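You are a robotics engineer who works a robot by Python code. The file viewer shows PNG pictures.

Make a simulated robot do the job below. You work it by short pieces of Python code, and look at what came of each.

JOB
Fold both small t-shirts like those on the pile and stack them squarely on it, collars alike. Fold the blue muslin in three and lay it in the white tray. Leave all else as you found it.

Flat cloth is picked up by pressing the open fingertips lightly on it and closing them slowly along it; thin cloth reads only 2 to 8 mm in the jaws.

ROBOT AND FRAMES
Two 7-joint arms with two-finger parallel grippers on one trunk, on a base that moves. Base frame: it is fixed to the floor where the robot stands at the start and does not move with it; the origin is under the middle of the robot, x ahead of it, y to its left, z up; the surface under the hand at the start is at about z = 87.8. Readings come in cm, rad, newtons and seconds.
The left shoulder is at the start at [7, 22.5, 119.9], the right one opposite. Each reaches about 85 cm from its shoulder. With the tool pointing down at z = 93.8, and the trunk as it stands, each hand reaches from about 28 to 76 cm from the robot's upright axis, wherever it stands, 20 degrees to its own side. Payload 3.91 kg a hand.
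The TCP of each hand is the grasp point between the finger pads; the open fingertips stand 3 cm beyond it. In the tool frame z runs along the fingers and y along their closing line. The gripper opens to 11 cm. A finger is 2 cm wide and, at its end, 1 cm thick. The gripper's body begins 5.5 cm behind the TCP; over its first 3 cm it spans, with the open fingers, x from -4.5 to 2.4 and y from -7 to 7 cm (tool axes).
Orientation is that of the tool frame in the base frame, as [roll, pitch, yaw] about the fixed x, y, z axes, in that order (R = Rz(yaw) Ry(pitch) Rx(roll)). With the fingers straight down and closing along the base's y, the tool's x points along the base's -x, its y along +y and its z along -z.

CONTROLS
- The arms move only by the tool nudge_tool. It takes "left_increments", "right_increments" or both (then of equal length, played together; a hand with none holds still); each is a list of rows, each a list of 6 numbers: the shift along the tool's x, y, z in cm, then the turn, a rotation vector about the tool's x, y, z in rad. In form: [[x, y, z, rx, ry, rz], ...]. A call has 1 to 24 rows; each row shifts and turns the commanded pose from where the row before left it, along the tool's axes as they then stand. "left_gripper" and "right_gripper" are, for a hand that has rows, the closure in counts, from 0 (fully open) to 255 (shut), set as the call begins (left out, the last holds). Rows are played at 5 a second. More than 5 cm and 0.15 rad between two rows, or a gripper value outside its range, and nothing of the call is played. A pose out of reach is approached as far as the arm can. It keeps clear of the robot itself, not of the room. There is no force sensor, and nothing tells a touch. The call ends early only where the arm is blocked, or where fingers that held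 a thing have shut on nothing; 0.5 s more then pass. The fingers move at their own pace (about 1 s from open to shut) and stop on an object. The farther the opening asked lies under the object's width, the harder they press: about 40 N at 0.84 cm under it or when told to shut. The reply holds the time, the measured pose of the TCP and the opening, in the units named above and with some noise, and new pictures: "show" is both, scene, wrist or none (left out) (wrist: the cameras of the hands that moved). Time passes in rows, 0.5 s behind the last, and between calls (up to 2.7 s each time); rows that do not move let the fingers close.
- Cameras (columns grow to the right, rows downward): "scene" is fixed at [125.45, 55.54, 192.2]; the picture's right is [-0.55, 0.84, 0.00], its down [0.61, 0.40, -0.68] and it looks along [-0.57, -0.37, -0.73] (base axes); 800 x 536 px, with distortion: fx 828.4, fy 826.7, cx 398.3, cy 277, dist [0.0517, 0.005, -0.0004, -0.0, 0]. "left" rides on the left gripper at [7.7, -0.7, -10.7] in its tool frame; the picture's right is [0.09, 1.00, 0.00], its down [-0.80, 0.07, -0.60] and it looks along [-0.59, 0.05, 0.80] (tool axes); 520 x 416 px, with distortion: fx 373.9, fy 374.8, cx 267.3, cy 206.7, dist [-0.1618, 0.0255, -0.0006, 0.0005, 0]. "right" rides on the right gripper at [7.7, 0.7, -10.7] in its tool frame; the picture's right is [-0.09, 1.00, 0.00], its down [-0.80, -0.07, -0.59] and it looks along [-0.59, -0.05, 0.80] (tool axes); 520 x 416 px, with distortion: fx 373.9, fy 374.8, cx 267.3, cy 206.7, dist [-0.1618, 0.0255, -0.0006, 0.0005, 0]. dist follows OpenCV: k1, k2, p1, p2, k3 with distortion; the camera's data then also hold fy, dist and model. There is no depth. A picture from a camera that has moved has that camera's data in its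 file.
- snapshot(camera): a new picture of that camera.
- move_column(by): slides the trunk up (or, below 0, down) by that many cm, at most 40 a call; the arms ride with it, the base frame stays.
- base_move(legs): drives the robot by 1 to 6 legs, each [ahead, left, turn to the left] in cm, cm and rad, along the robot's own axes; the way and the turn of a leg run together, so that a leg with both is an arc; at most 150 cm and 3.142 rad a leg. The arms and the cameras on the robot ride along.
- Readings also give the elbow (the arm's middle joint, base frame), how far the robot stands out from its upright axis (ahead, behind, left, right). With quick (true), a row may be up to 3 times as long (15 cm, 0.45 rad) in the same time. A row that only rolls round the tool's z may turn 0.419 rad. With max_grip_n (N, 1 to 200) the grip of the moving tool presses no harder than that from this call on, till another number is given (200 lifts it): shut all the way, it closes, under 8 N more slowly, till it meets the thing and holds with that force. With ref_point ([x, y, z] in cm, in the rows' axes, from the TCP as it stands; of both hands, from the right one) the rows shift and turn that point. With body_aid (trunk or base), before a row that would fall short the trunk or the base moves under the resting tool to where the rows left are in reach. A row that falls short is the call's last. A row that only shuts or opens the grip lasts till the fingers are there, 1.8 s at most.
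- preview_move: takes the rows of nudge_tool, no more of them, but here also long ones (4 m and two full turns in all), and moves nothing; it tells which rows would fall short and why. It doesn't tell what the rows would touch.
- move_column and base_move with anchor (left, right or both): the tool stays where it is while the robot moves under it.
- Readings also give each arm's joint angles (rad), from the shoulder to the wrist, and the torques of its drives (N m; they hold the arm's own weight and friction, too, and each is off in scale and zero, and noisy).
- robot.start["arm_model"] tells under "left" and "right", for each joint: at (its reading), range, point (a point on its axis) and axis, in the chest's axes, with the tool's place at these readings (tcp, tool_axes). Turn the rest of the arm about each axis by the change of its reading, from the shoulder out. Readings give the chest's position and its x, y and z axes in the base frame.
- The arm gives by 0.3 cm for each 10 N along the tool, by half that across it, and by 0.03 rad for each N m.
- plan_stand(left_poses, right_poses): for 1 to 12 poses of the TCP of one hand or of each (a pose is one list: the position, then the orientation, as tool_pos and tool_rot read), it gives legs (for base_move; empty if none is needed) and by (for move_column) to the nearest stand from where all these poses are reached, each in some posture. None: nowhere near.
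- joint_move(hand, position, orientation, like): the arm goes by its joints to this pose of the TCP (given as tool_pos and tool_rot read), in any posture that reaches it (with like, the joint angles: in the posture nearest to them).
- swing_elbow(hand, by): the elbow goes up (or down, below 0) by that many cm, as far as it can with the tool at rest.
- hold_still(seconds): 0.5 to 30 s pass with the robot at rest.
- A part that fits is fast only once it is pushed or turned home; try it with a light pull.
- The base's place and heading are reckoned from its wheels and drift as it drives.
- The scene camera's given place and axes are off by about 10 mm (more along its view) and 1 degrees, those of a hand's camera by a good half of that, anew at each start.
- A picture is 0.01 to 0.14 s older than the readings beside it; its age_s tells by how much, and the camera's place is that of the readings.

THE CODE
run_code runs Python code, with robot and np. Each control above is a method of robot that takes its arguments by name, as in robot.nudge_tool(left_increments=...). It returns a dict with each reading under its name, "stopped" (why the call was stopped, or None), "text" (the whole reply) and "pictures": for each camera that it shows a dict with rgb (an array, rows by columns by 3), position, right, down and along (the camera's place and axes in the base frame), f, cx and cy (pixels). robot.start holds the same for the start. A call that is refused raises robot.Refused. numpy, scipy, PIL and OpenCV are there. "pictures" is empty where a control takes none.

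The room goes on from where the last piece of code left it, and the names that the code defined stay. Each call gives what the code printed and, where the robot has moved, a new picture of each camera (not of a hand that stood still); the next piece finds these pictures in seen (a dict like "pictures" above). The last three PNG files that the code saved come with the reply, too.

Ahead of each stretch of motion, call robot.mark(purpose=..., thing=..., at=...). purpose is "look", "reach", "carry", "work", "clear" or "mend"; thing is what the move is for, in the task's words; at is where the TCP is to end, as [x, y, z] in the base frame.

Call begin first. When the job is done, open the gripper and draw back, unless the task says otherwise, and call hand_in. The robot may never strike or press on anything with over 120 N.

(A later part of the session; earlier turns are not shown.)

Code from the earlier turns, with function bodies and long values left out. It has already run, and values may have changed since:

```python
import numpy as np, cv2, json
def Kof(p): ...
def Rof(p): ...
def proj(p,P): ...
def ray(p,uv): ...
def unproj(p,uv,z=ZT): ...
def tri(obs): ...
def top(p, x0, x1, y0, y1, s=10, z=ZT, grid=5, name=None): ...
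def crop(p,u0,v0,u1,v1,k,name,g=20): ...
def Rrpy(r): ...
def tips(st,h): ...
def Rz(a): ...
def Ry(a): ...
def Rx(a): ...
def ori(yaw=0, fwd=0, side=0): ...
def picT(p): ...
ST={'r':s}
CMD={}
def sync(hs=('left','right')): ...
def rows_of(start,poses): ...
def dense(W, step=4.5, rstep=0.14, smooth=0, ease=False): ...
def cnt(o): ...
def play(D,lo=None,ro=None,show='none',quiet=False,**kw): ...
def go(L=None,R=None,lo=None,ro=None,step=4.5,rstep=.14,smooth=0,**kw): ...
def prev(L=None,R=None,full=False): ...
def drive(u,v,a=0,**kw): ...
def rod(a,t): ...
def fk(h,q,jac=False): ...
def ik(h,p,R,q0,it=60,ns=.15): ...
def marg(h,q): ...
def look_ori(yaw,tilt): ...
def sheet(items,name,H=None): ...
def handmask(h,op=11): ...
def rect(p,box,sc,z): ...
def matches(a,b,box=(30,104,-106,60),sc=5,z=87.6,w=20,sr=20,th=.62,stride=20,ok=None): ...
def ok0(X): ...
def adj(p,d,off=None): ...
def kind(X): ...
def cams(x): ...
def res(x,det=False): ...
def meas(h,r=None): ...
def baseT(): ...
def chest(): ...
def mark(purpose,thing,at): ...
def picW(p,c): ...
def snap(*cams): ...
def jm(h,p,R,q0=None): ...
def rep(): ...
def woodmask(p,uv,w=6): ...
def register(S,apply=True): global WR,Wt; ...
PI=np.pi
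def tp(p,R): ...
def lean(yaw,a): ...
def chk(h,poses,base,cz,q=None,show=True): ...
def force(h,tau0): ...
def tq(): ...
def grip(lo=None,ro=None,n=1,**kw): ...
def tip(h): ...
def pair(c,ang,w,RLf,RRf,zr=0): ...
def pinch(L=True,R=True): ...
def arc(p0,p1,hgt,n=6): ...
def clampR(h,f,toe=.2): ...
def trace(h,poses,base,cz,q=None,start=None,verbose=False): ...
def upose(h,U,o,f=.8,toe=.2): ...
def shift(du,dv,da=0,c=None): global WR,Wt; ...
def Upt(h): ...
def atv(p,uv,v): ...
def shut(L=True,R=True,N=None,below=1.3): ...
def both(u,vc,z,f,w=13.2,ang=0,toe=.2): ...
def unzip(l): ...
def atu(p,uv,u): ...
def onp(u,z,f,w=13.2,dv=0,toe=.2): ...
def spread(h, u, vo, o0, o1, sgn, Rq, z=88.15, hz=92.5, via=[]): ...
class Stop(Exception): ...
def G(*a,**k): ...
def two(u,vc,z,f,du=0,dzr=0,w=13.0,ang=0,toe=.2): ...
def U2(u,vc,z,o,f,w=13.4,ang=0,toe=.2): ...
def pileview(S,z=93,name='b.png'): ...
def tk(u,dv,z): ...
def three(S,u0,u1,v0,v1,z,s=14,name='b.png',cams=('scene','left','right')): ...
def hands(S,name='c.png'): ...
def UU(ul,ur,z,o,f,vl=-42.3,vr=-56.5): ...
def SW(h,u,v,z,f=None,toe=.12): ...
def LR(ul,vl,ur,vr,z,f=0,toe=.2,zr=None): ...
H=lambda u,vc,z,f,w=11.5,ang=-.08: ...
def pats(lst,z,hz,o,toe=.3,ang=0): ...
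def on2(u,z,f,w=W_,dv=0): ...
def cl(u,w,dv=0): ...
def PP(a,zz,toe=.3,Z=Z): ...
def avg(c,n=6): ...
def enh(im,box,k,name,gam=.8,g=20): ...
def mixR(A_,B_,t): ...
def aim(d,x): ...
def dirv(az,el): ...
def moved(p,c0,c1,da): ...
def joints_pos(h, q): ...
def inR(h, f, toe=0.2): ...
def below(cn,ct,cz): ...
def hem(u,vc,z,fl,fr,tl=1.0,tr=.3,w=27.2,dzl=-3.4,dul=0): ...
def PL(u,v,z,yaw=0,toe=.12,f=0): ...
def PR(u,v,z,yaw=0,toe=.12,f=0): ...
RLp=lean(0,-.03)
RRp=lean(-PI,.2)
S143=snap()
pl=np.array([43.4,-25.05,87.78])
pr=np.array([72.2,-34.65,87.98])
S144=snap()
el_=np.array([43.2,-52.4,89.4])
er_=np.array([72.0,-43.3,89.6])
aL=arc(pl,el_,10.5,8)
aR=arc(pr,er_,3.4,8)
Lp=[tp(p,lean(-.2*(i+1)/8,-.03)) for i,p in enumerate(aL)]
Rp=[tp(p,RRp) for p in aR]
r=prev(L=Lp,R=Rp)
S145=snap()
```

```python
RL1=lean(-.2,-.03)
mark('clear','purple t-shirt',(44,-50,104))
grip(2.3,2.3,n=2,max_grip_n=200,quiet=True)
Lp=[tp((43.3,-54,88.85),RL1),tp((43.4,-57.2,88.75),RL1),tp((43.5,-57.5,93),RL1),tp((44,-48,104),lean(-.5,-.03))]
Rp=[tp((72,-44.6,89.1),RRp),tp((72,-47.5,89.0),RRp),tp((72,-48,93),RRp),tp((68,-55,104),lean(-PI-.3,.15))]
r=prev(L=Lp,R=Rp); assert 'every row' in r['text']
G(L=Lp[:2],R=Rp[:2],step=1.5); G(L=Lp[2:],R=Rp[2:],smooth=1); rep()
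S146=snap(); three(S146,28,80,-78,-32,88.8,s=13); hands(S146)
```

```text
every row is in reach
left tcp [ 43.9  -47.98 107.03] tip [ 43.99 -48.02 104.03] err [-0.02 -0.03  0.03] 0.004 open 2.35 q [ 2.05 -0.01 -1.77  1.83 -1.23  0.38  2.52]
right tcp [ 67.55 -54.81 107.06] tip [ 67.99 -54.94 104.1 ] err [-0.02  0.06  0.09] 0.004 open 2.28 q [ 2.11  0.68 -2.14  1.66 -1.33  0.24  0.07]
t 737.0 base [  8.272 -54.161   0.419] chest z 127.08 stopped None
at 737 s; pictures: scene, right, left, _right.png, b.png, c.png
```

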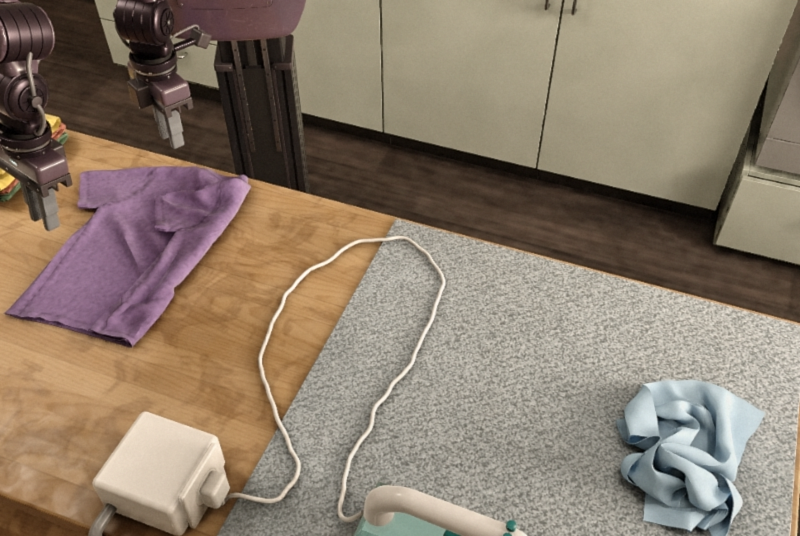

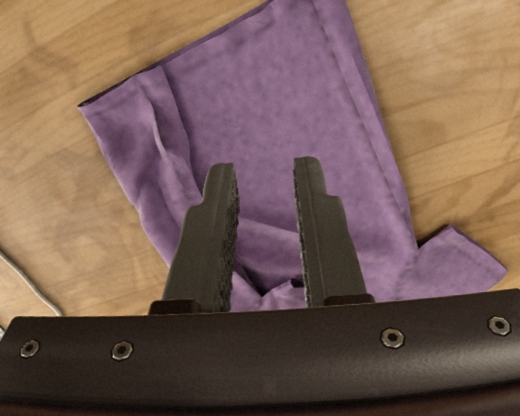

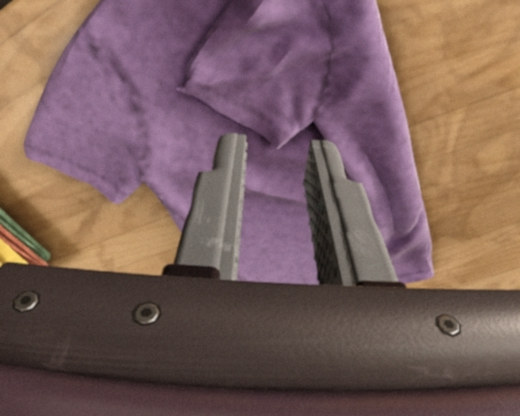

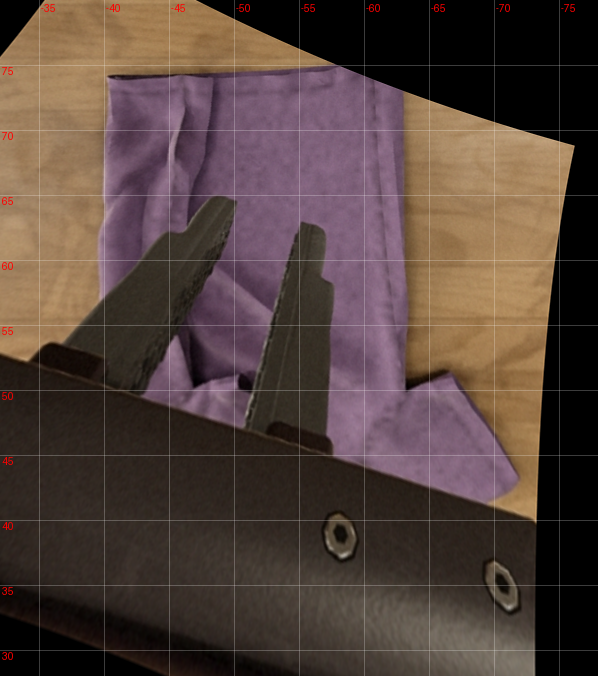

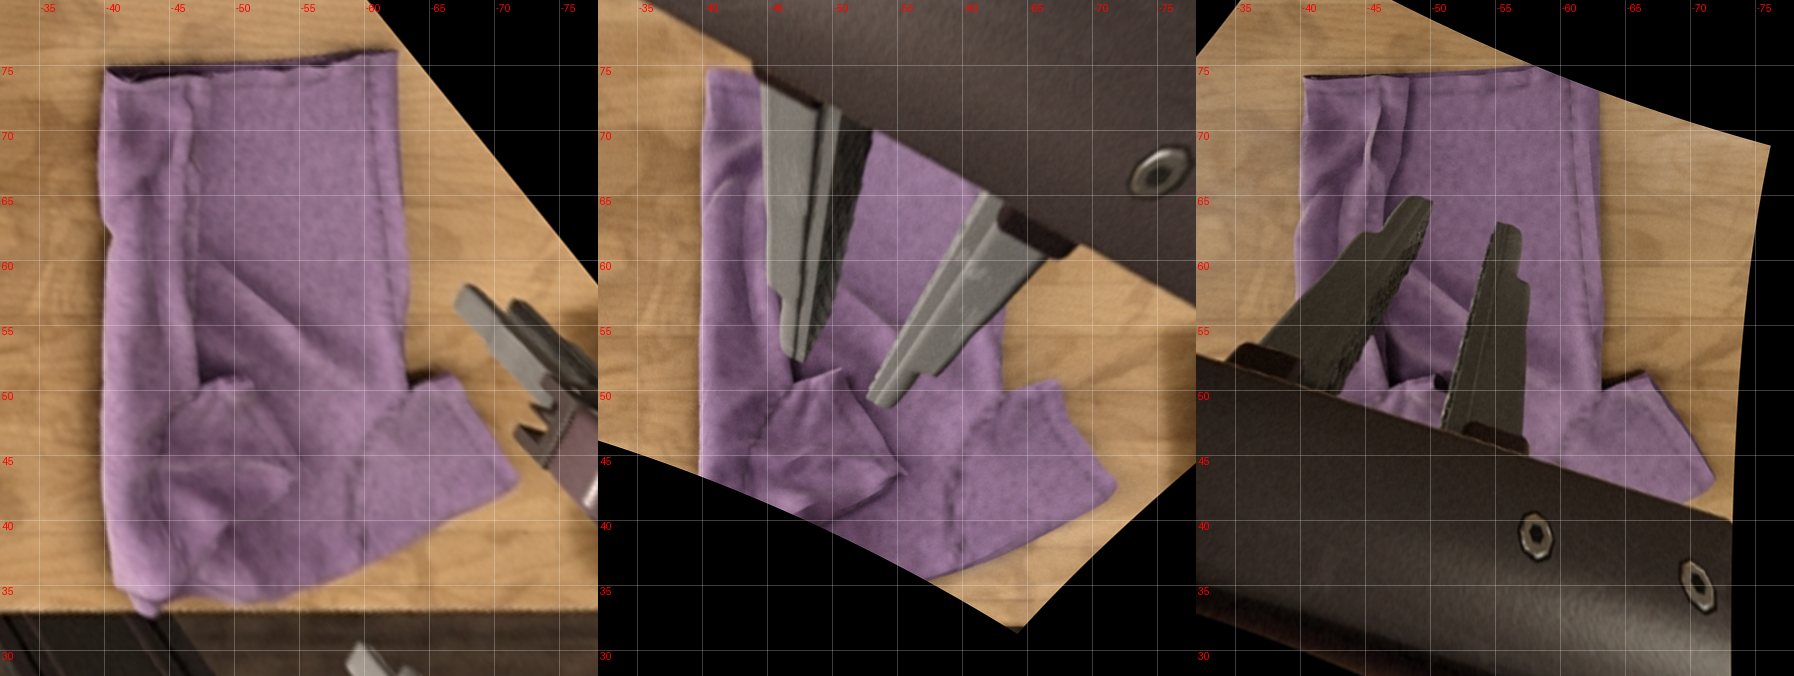

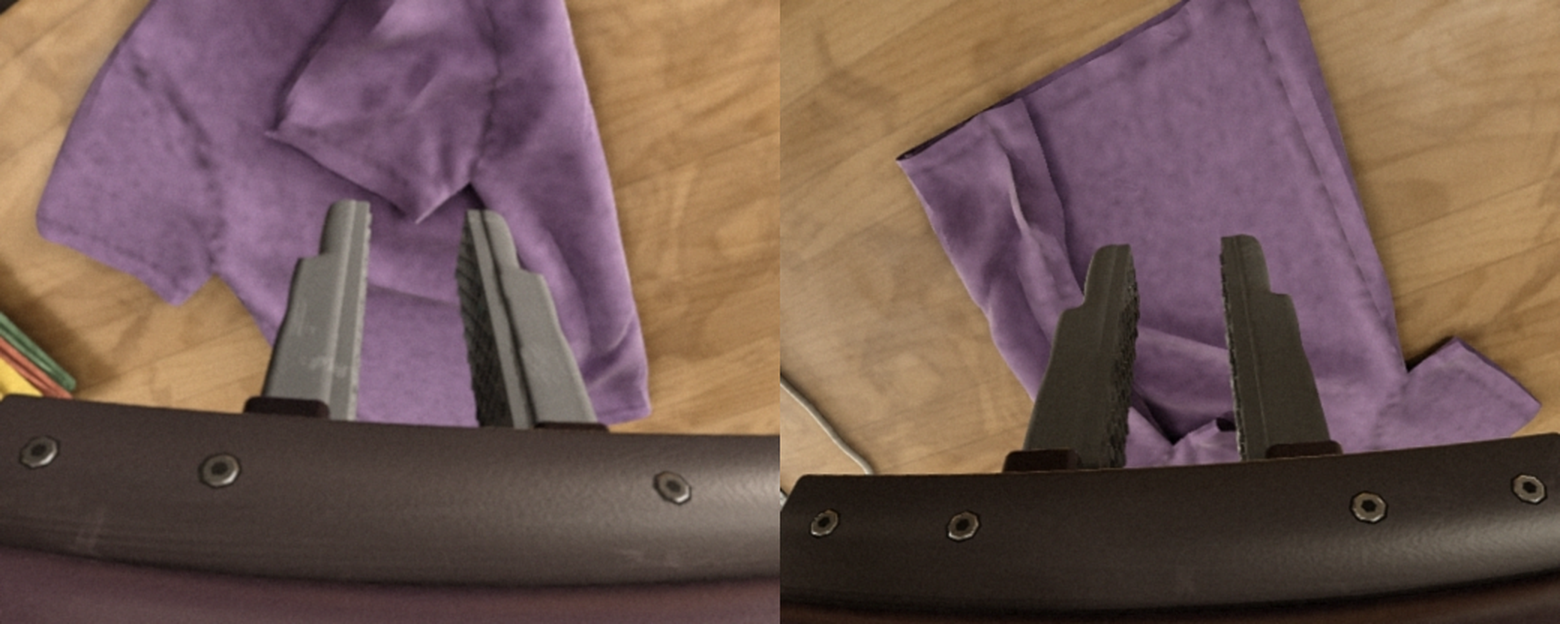

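```python
b2=(8.3,-43.5,-.49)
ql=np.array(ST['r']['left_joint angles']);qr=np.array(ST['r']['right_joint angles'])
for nm,R in(('near',lean(-.1,-.2)),('far',lean(-PI,.2))):
    P=[tp((66,-55,102),mixR(Rz(-.91)@CMD['left'][1],R,.5)),tp((72.8,-61.3,99),R),tp((72.8,-61.3,88),R),tp((72.8,-56,92),R),tp((72.8,-51,89),R)]
    print(nm,end=' ');trace('left',P,b2,127,verbose=True)
R=lean(-PI,0)
P=[tp((43,-70,99),R),tp((43,-70,88),R),tp((43,-55,99),R),tp((43,-41,90),R),tp((43,-37,90),R)]
trace('right',P,b2,127,verbose=True)
```

```text
near left 0.29(j5)[ 2.   0.5 -2.1  1.6 -1.2  0.3  2.3] 0.21(j5)[ 1.8  0.2 -2.   1.  -1.3  0.2  2.8] 0.30(j5)[ 1.5  0.2 -1.9  0.9 -1.2  0.   2.7] 0.22(j5)[ 1.6  0.4 -1.9  1.2 -1.2 -0.   2.7] 0.27(j5)[ 1.5  0.6 -1.8  1.3 -1.2 -0.1  2.6]
far left 0.26(j3)[ 2.1  0.4 -2.3  1.5 -1.1  0.4  0.9] 0.29(j3)[ 1.9  0.2 -2.3  1.1 -1.1  0.4 -0.1] 0.39(j3)[ 1.6  0.1 -2.2  0.9 -1.1  0.2 -0.2] 0.33(j5)[ 1.7  0.4 -2.1  1.2 -1.1  0.1 -0.2] 0.37(j5)[ 1.7  0.5 -2.1  1.3 -1.1  0.  -0.3]
right 0.37(j5)[ 2.1  0.4 -2.1  1.9 -1.1  0.3 -0.6] 0.40(j3)[ 1.8  0.3 -2.2  1.8 -1.   0.1 -0.6] 0.34(j5)[ 2.   0.  -1.9  1.8 -1.1  0.3 -0.2] X4(j2)[ 1.7 -0.4 -1.9  1.4 -1.2  0.2 -0.2] X11(j2)[ 1.5 -0.4 -1.8  1.3 -1.3  0.  -0.2]
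at 737 s; pictures: none, as the robot has not moved
```

```python
mark('reach','purple t-shirt',(72,-61,101))
# hands to a neutral width first so that they ride clear of each other and of the pile while the base turns
drive(8.0,-38.5,-.42)
RLp=lean(-.1,-.2); RRp=lean(-PI,0)
Lp=[tp((72,-61,99),RLp)];Rp=[tp((43.5,-69.5,100),RRp)]
r=prev(L=Lp,R=Rp)
```

```text
left tcp [ 36.74 -60.45 106.99] tip [ 36.77 -60.54 103.99] err [0. 0. 0.] 0.0 open 2.35 q [ 2.05 -0.01 -1.77  1.83 -1.23  0.38  2.52]
right tcp [ 47.8  -82.44 107.02] tip [ 47.99 -82.85 104.05] err [0. 0. 0.] 0.0 open 2.28 q [ 2.11  0.68 -2.14  1.67 -1.33  0.23  0.07]
t 739.6 base [  8.001 -38.621  -0.404] chest z 127.08 stopped None
every row is in reach
at 740 s; pictures: scene, right, left
```

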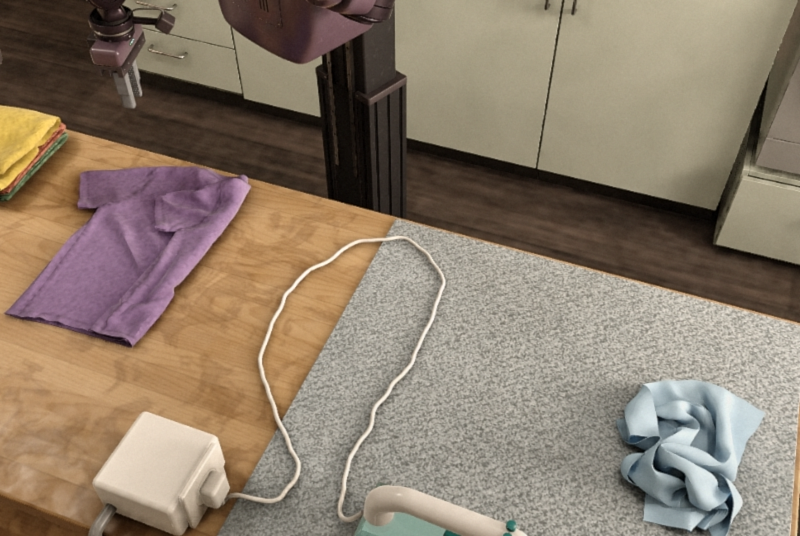

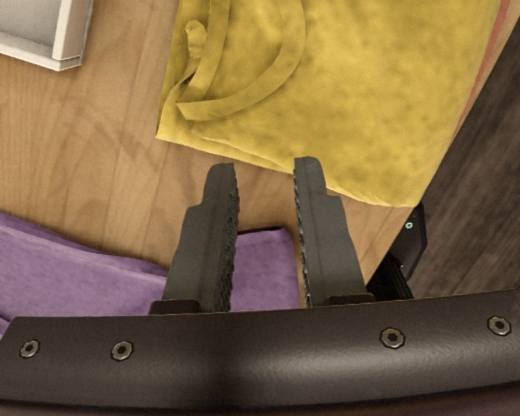

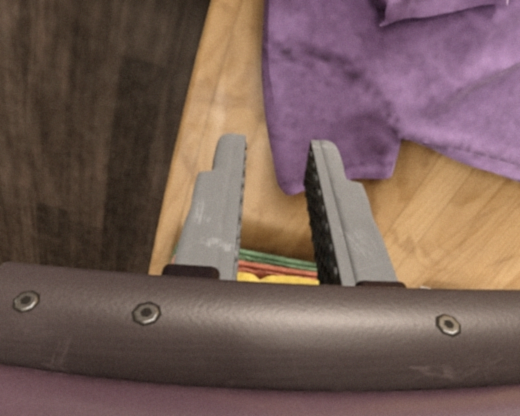

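```python
Lp=[tp((55,-57,103),mixR(CMD['left'][1],RLp,.55)),tp((72,-61,99),RLp)]
Rp=[tp((47,-80,104),mixR(CMD['right'][1],RRp,.4)),tp((43.5,-69.8,100),RRp)]
G(L=Lp,R=Rp,lo=3.2,ro=3.2,smooth=1); rep()
S147=snap(); top(S147['right'],28,60,-80,-48,s=20,z=88.2,name='_0.png');top(S147['left'],55,87,-75,-43,s=20,z=88.2,name='_1.png');top(S147['scene'],26,82,-80,-30,s=11,z=88.4,name='_2.png');sheet(['_0.png','_1.png','_2.png'],'b.png')
```

```text
left tcp [ 71.46 -61.01 101.88] tip [ 72.04 -61.08  98.94] err [ 0.05 -0.07 -0.06] 0.004 open 3.23 q [ 1.77 -0.13 -2.18  0.67 -1.21  0.43  2.74]
right tcp [ 43.55 -69.88 102.95] tip [ 43.56 -69.89  99.95] err [ 0.05 -0.08 -0.05] 0.004 open 3.2 q [ 2.1   0.6  -2.14  1.95 -1.18  0.3  -0.69]
t 742.7 base [  7.997 -38.599  -0.404] chest z 127.1 stopped None
at 743 s; pictures: scene, right, left, _1.png, _2.png, b.png
```

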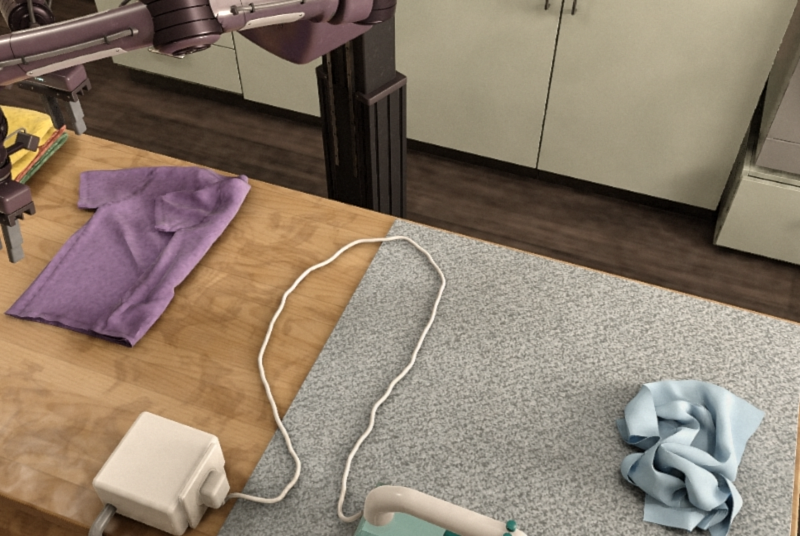

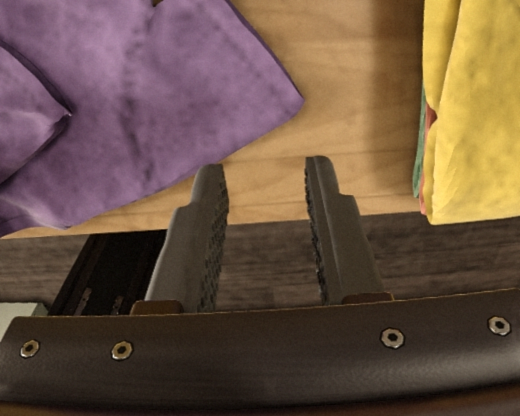

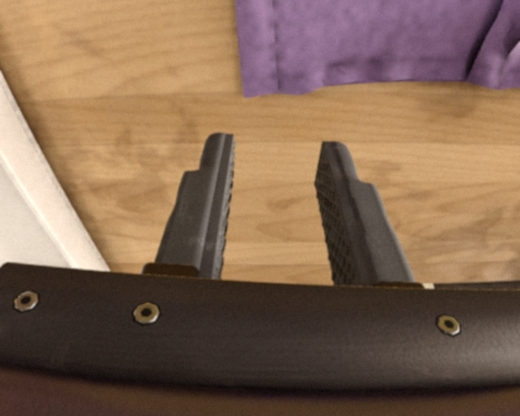

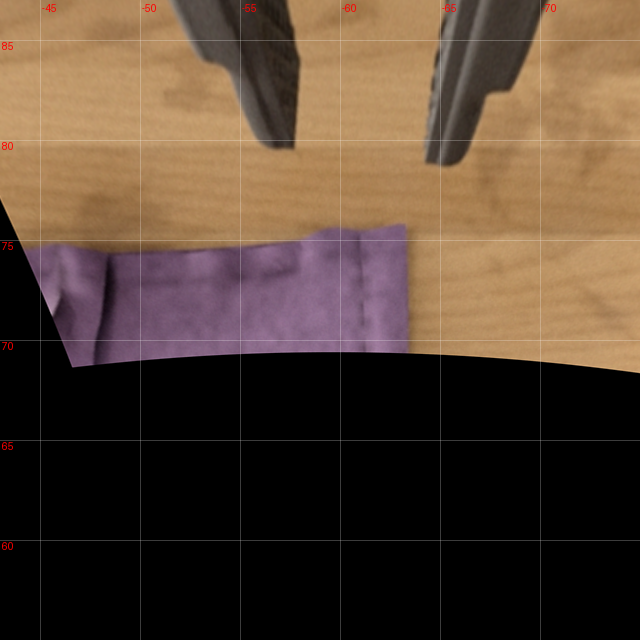

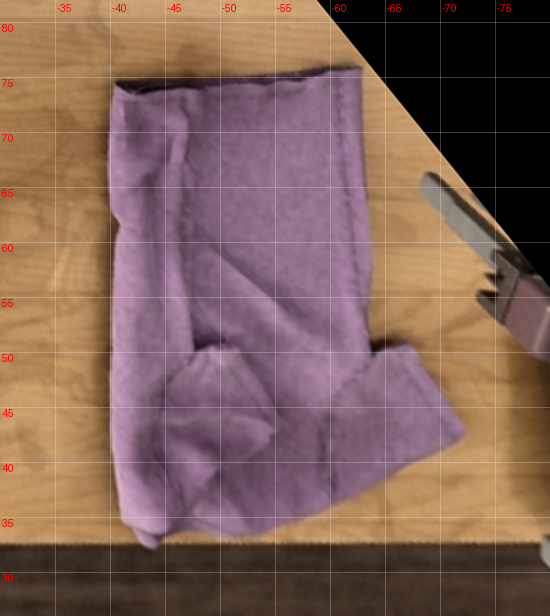

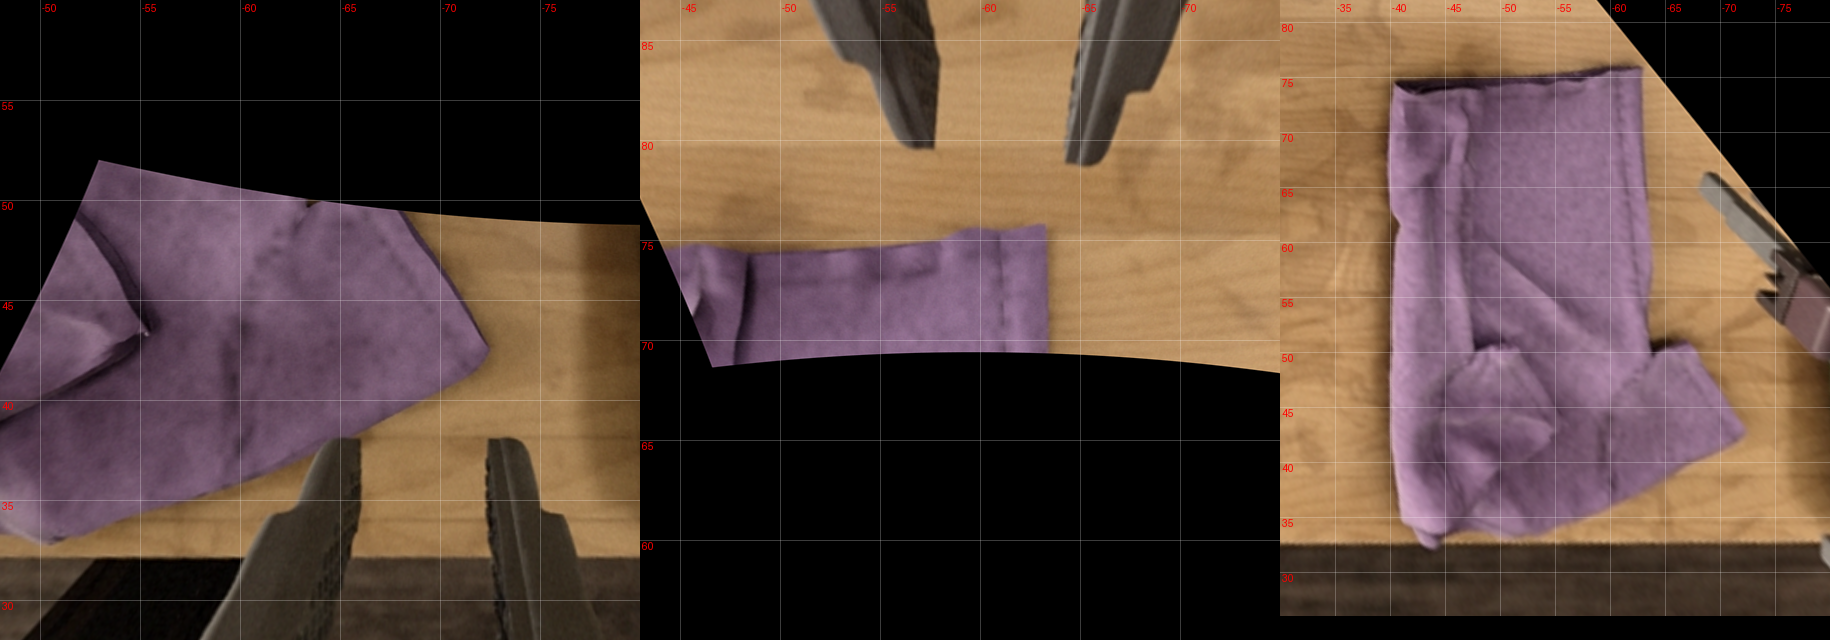

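```python
pl=np.array([73.0,-61.95,87.98]); pr=np.array([42.9,-71.0,87.78])
mark('reach','purple t-shirt',pr+[0,0,3])
G(L=[tp(pl+[0,0,2.5],RLp)],R=[tp(pr+[0,0,2.5],RRp)]); G(L=[tp(pl,RLp)],R=[tp(pr,RRp)],step=1.3)
shut(N=9,below=.6)
S148=snap('scene')
assert min(ST['r']['left_opening'],ST['r']['right_opening'])>.15
el_=np.array([72.8,-54.0,89.6]); er_=np.array([42.9,-45.0,90.0])
aL=arc(pl,el_,3.3,8); aR=arc(pr,er_,10.6,8)
Lp=[tp(p,RLp) for p in aL];Rp=[tp(p,RRp) for p in aR]
r=prev(L=Lp,R=Rp); assert 'every row' in r['text']
mark('work','purple t-shirt',Rp[-1][0])
G(L=Lp,R=Rp,step=3.2,max_grip_n=25); rep()
S149=snap(); hands(S149); top(S148['scene'],28,80,-78,-30,s=14,z=88.6,name='_0.png');top(S149['scene'],28,80,-78,-30,s=14,z=88.6,name='_1.png');sheet(['_0.png','_1.png'],'b.png');hands(S149)
```

```text
left tcp [ 72.36 -61.87  91.09] tip [ 72.96 -61.94  88.15] err [-0.04  0.02  0.17] 0.004 open 0.27 q [ 1.43 -0.34 -2.54  0.21 -1.    0.66  2.78]
right tcp [ 43.1  -71.02  90.94] tip [ 43.11 -71.02  87.94] err [ 0.2  -0.02  0.16] 0.005 open 0.41 q [ 1.8   0.58 -2.2   1.83 -1.04  0.06 -0.77]
t 748.2 base [  7.994 -38.609  -0.404] chest z 127.07 stopped None
every row is in reach
left tcp [ 72.24 -54.    92.56] tip [ 72.83 -54.07  89.62] err [ 0.04 -0.06  0.02] 0.001 open 0.24 q [ 1.59  0.14 -2.    0.9  -1.15  0.1   2.68]
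right tcp [ 42.97 -45.12  92.95] tip [ 42.97 -45.11  89.95] err [ 0.07 -0.12 -0.05] 0.005 open 0.31 q [ 1.74 -0.07 -1.97  1.75 -1.14  0.09 -0.16]
t 752.1 base [  7.997 -38.599  -0.404] chest z 126.99 stopped None
at 753 s; pictures: scene, right, left, _1.png, b.png, c.png
```

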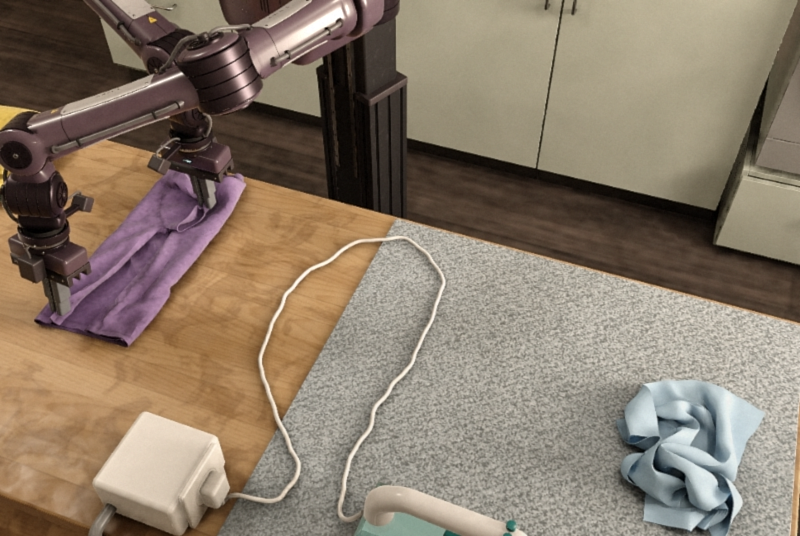

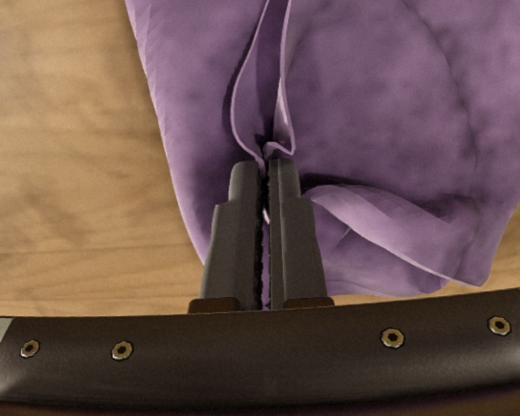

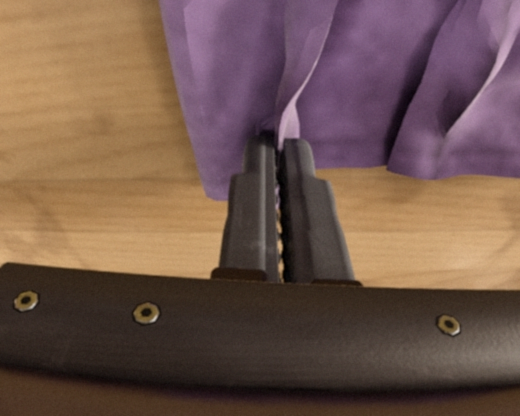

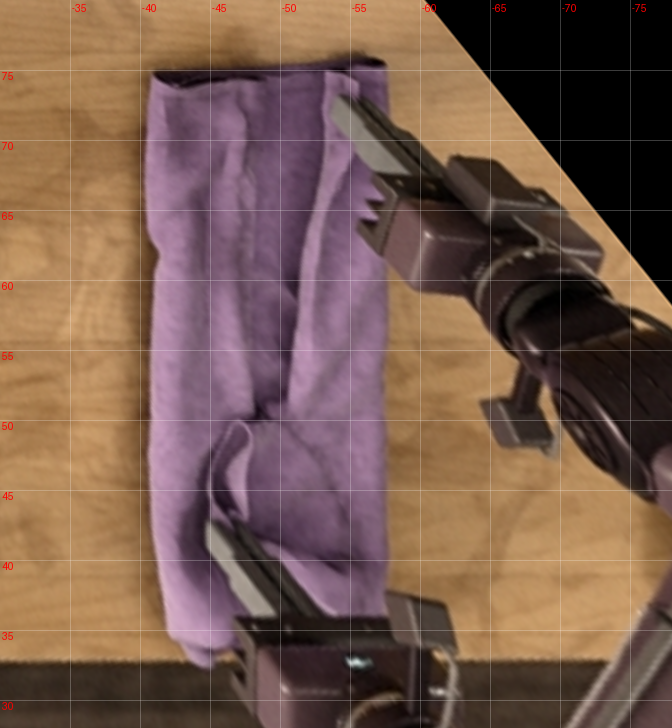

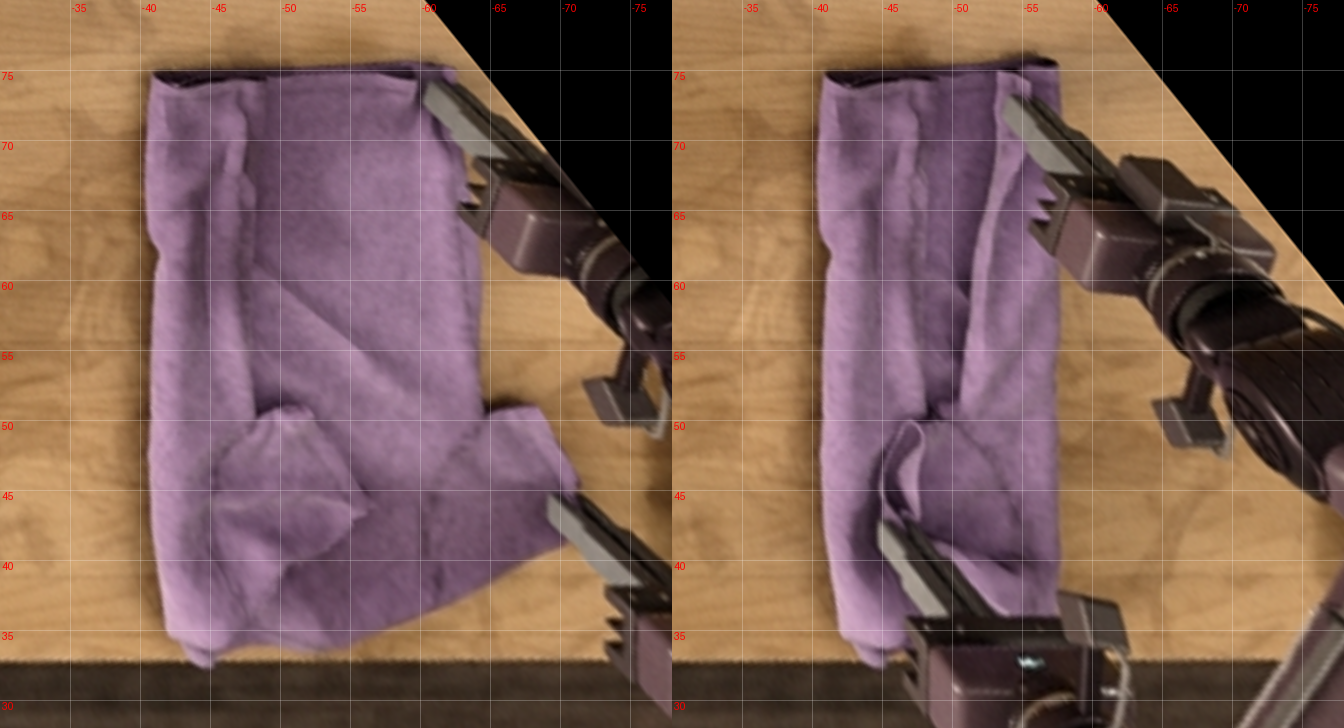

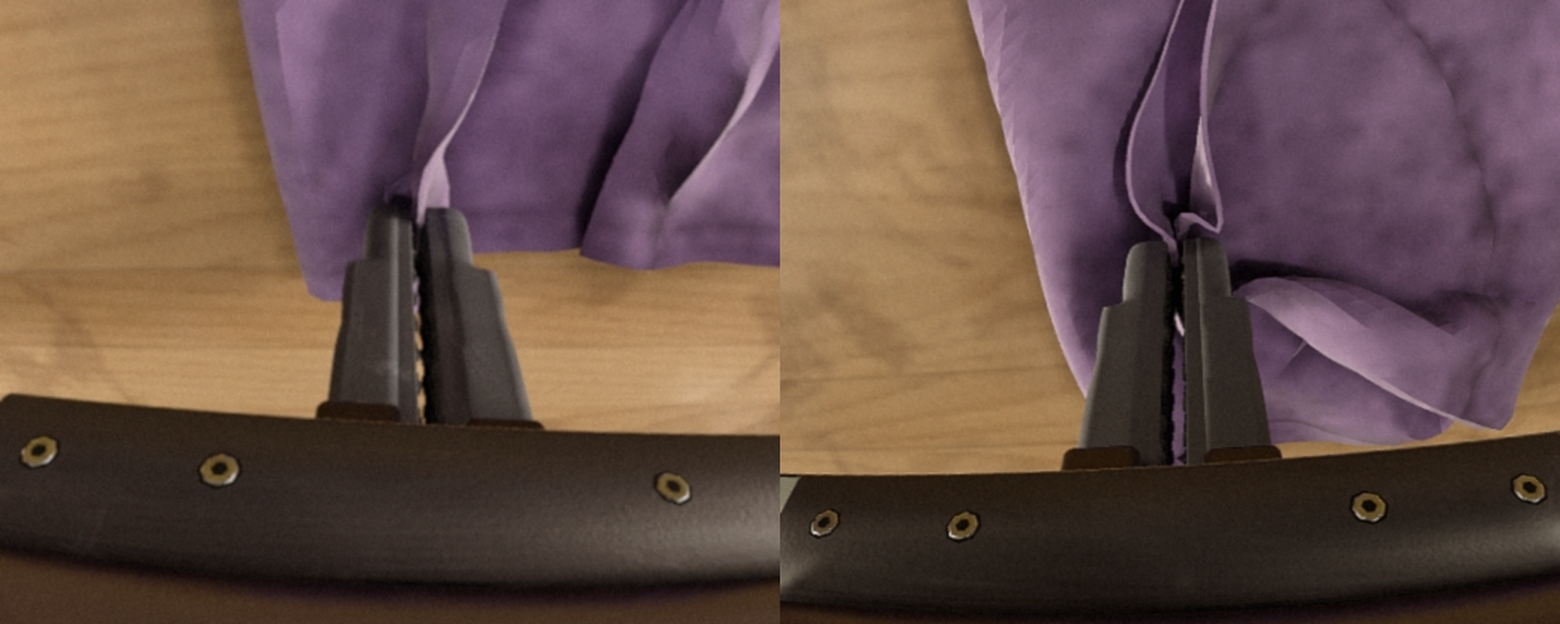

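```python
mark('work','purple t-shirt',(43,-43.4,93))
G(L=[tp((72.7,-52.0,89.6),RLp)],R=[tp((42.9,-43.5,90.1),RRp)],step=1)
mark('clear','purple t-shirt',(44,-56,107))
Lp=[tp((72.7,-50.8,89.15),RLp),tp((72.7,-48.0,89.05),RLp),tp((72.7,-47.6,93),RLp),tp((70,-42,104),lean(-.7,-.12))]
Rp=[tp((42.9,-42.2,89.6),RRp),tp((42.9,-39.6,89.5),RRp),tp((43,-39.6,94),RRp),tp((46,-58,104),lean(-PI-.8,0))]
r=prev(L=Lp,R=Rp); assert 'every row' in r['text']
grip(2.3,2.3,n=2,max_grip_n=200,quiet=True)
G(L=Lp[:2],R=Rp[:2],step=1.5); G(L=Lp[2:],R=Rp[2:],smooth=1); rep()
S150=snap(); three(S150,28,80,-68,-30,88.8,s=14); hands(S150)
```

```text
every row is in reach
left tcp [ 69.71 -41.81 106.96] tip [ 69.97 -42.05 103.98] err [-0.01 -0.04 -0.02] 0.006 open 2.35 q [ 2.01  0.61 -2.06  1.47 -1.27  0.32  2.12]
right tcp [ 46.01 -58.01 106.91] tip [ 46.01 -58.03 103.91] err [ 0.01 -0.01 -0.09] 0.006 open 2.31 q [ 2.09  0.3  -1.94  1.87 -1.23  0.41  0.38]
t 759.7 base [  7.997 -38.599  -0.404] chest z 127.06 stopped None
at 760 s; pictures: scene, right, left, _right.png, b.png, c.png
```

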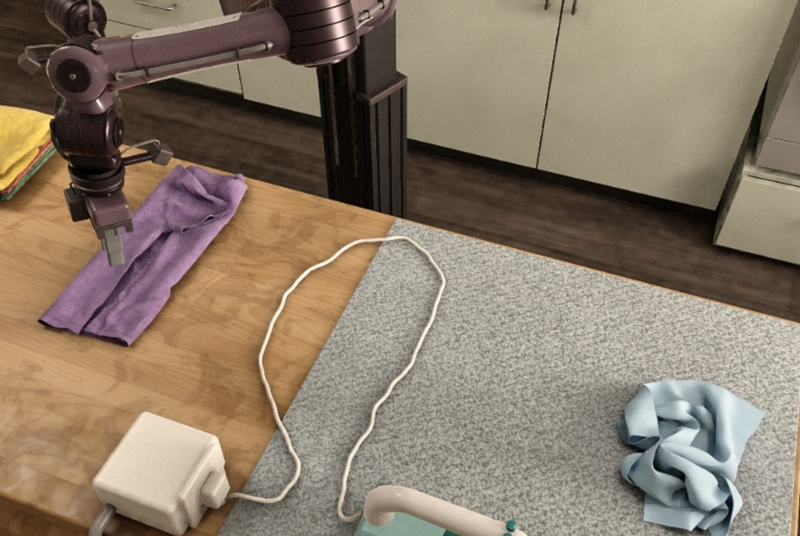

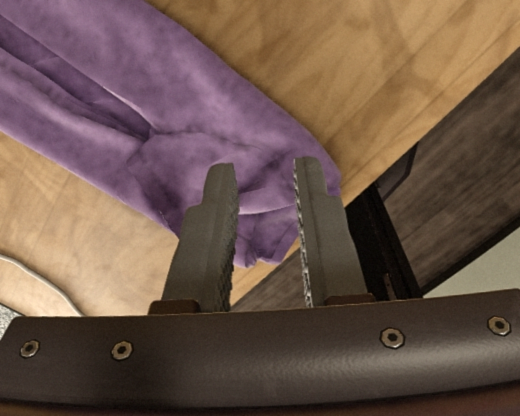

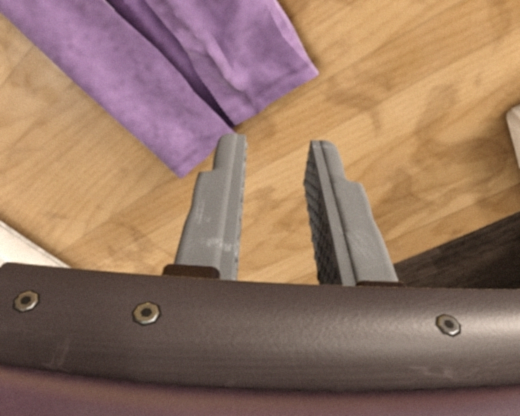

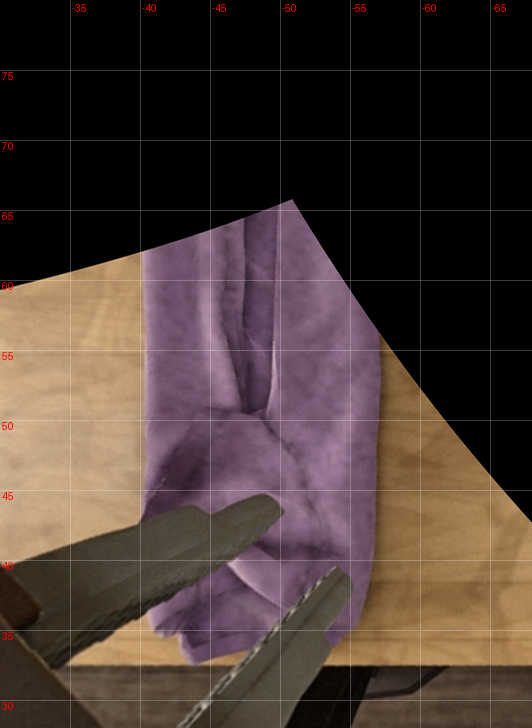

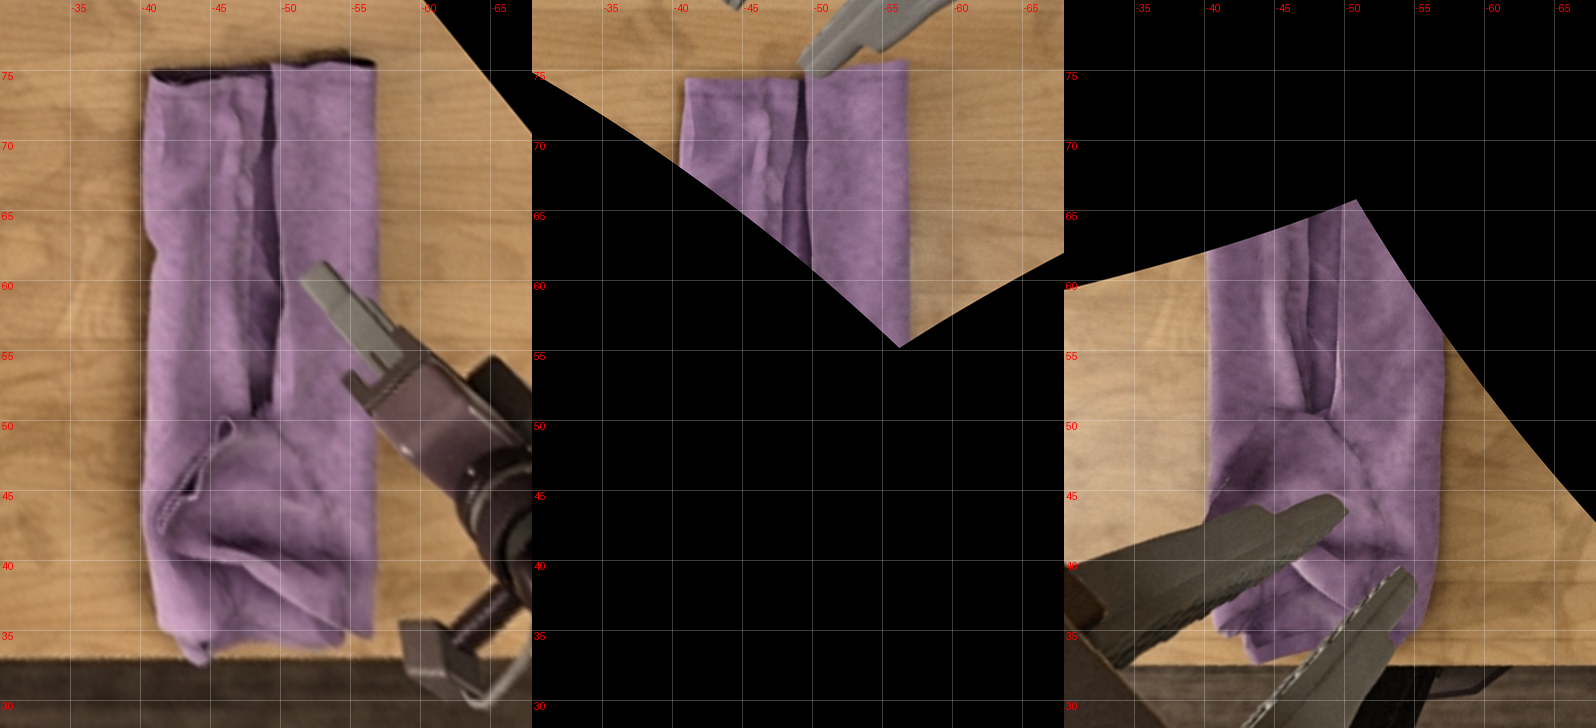

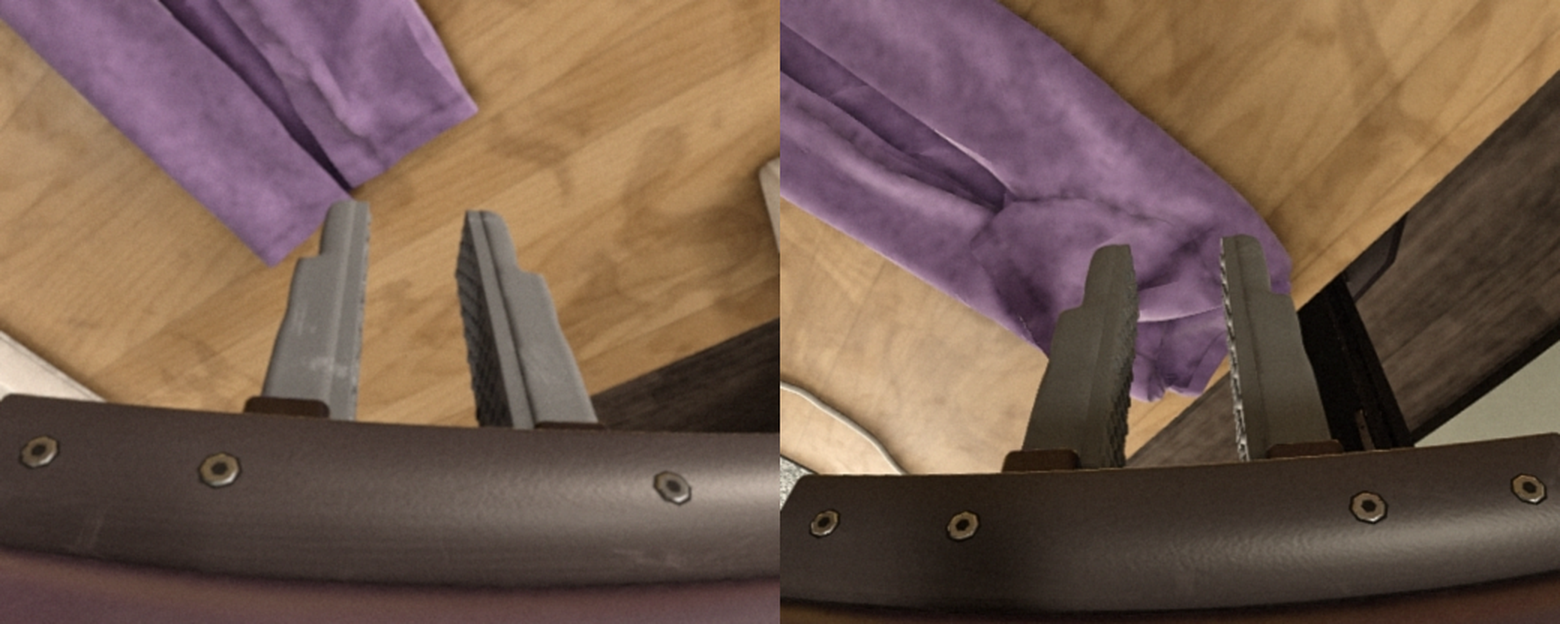

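```python
mark('reach','purple t-shirt',(73,-42.5,100))
drive(8.3,-48.4,0)
h=both(71.5,-48.6,98,-.03,w=12.5)
r=prev(L=[h[0]],R=[h[1]]); assert 'every row' in r['text']
G(L=[h[0]],R=[h[1]],lo=3.4,ro=3.4); rep()
S151=snap(); three(S151,58,82,-62,-35,88.5,s=22); hands(S151)
```

```text
left tcp [ 66.42 -27.25 106.97] tip [ 66.75 -27.37 103.99] err [0. 0. 0.] 0.0 open 2.35 q [ 2.01  0.61 -2.06  1.47 -1.27  0.32  2.12]
right tcp [ 51.01 -51.46 106.88] tip [ 51.02 -51.47 103.88] err [0. 0. 0.] 0.0 open 2.31 q [ 2.09  0.3  -1.94  1.87 -1.23  0.41  0.38]
t 761.2 base [  8.735 -48.236  -0.002] chest z 127.06 stopped None
every row is in reach
left tcp [ 71.67 -41.5  100.85] tip [ 71.59 -42.11  97.91] err [ 0.08  0.25 -0.09] 0.005 open 3.43 q [ 1.85  0.11 -2.27  0.96 -0.96  0.74  1.01]
right tcp [ 71.66 -55.34 100.85] tip [ 71.58 -54.74  97.91] err [ 0.08  0.11 -0.09] 0.005 open 3.4 q [ 1.74  0.13 -2.01  0.84 -1.23  0.56  0.78]
t 764.3 base [  8.731 -48.214  -0.002] chest z 127.08 stopped None
at 764 s; pictures: scene, right, left, _right.png, b.png, c.png
```

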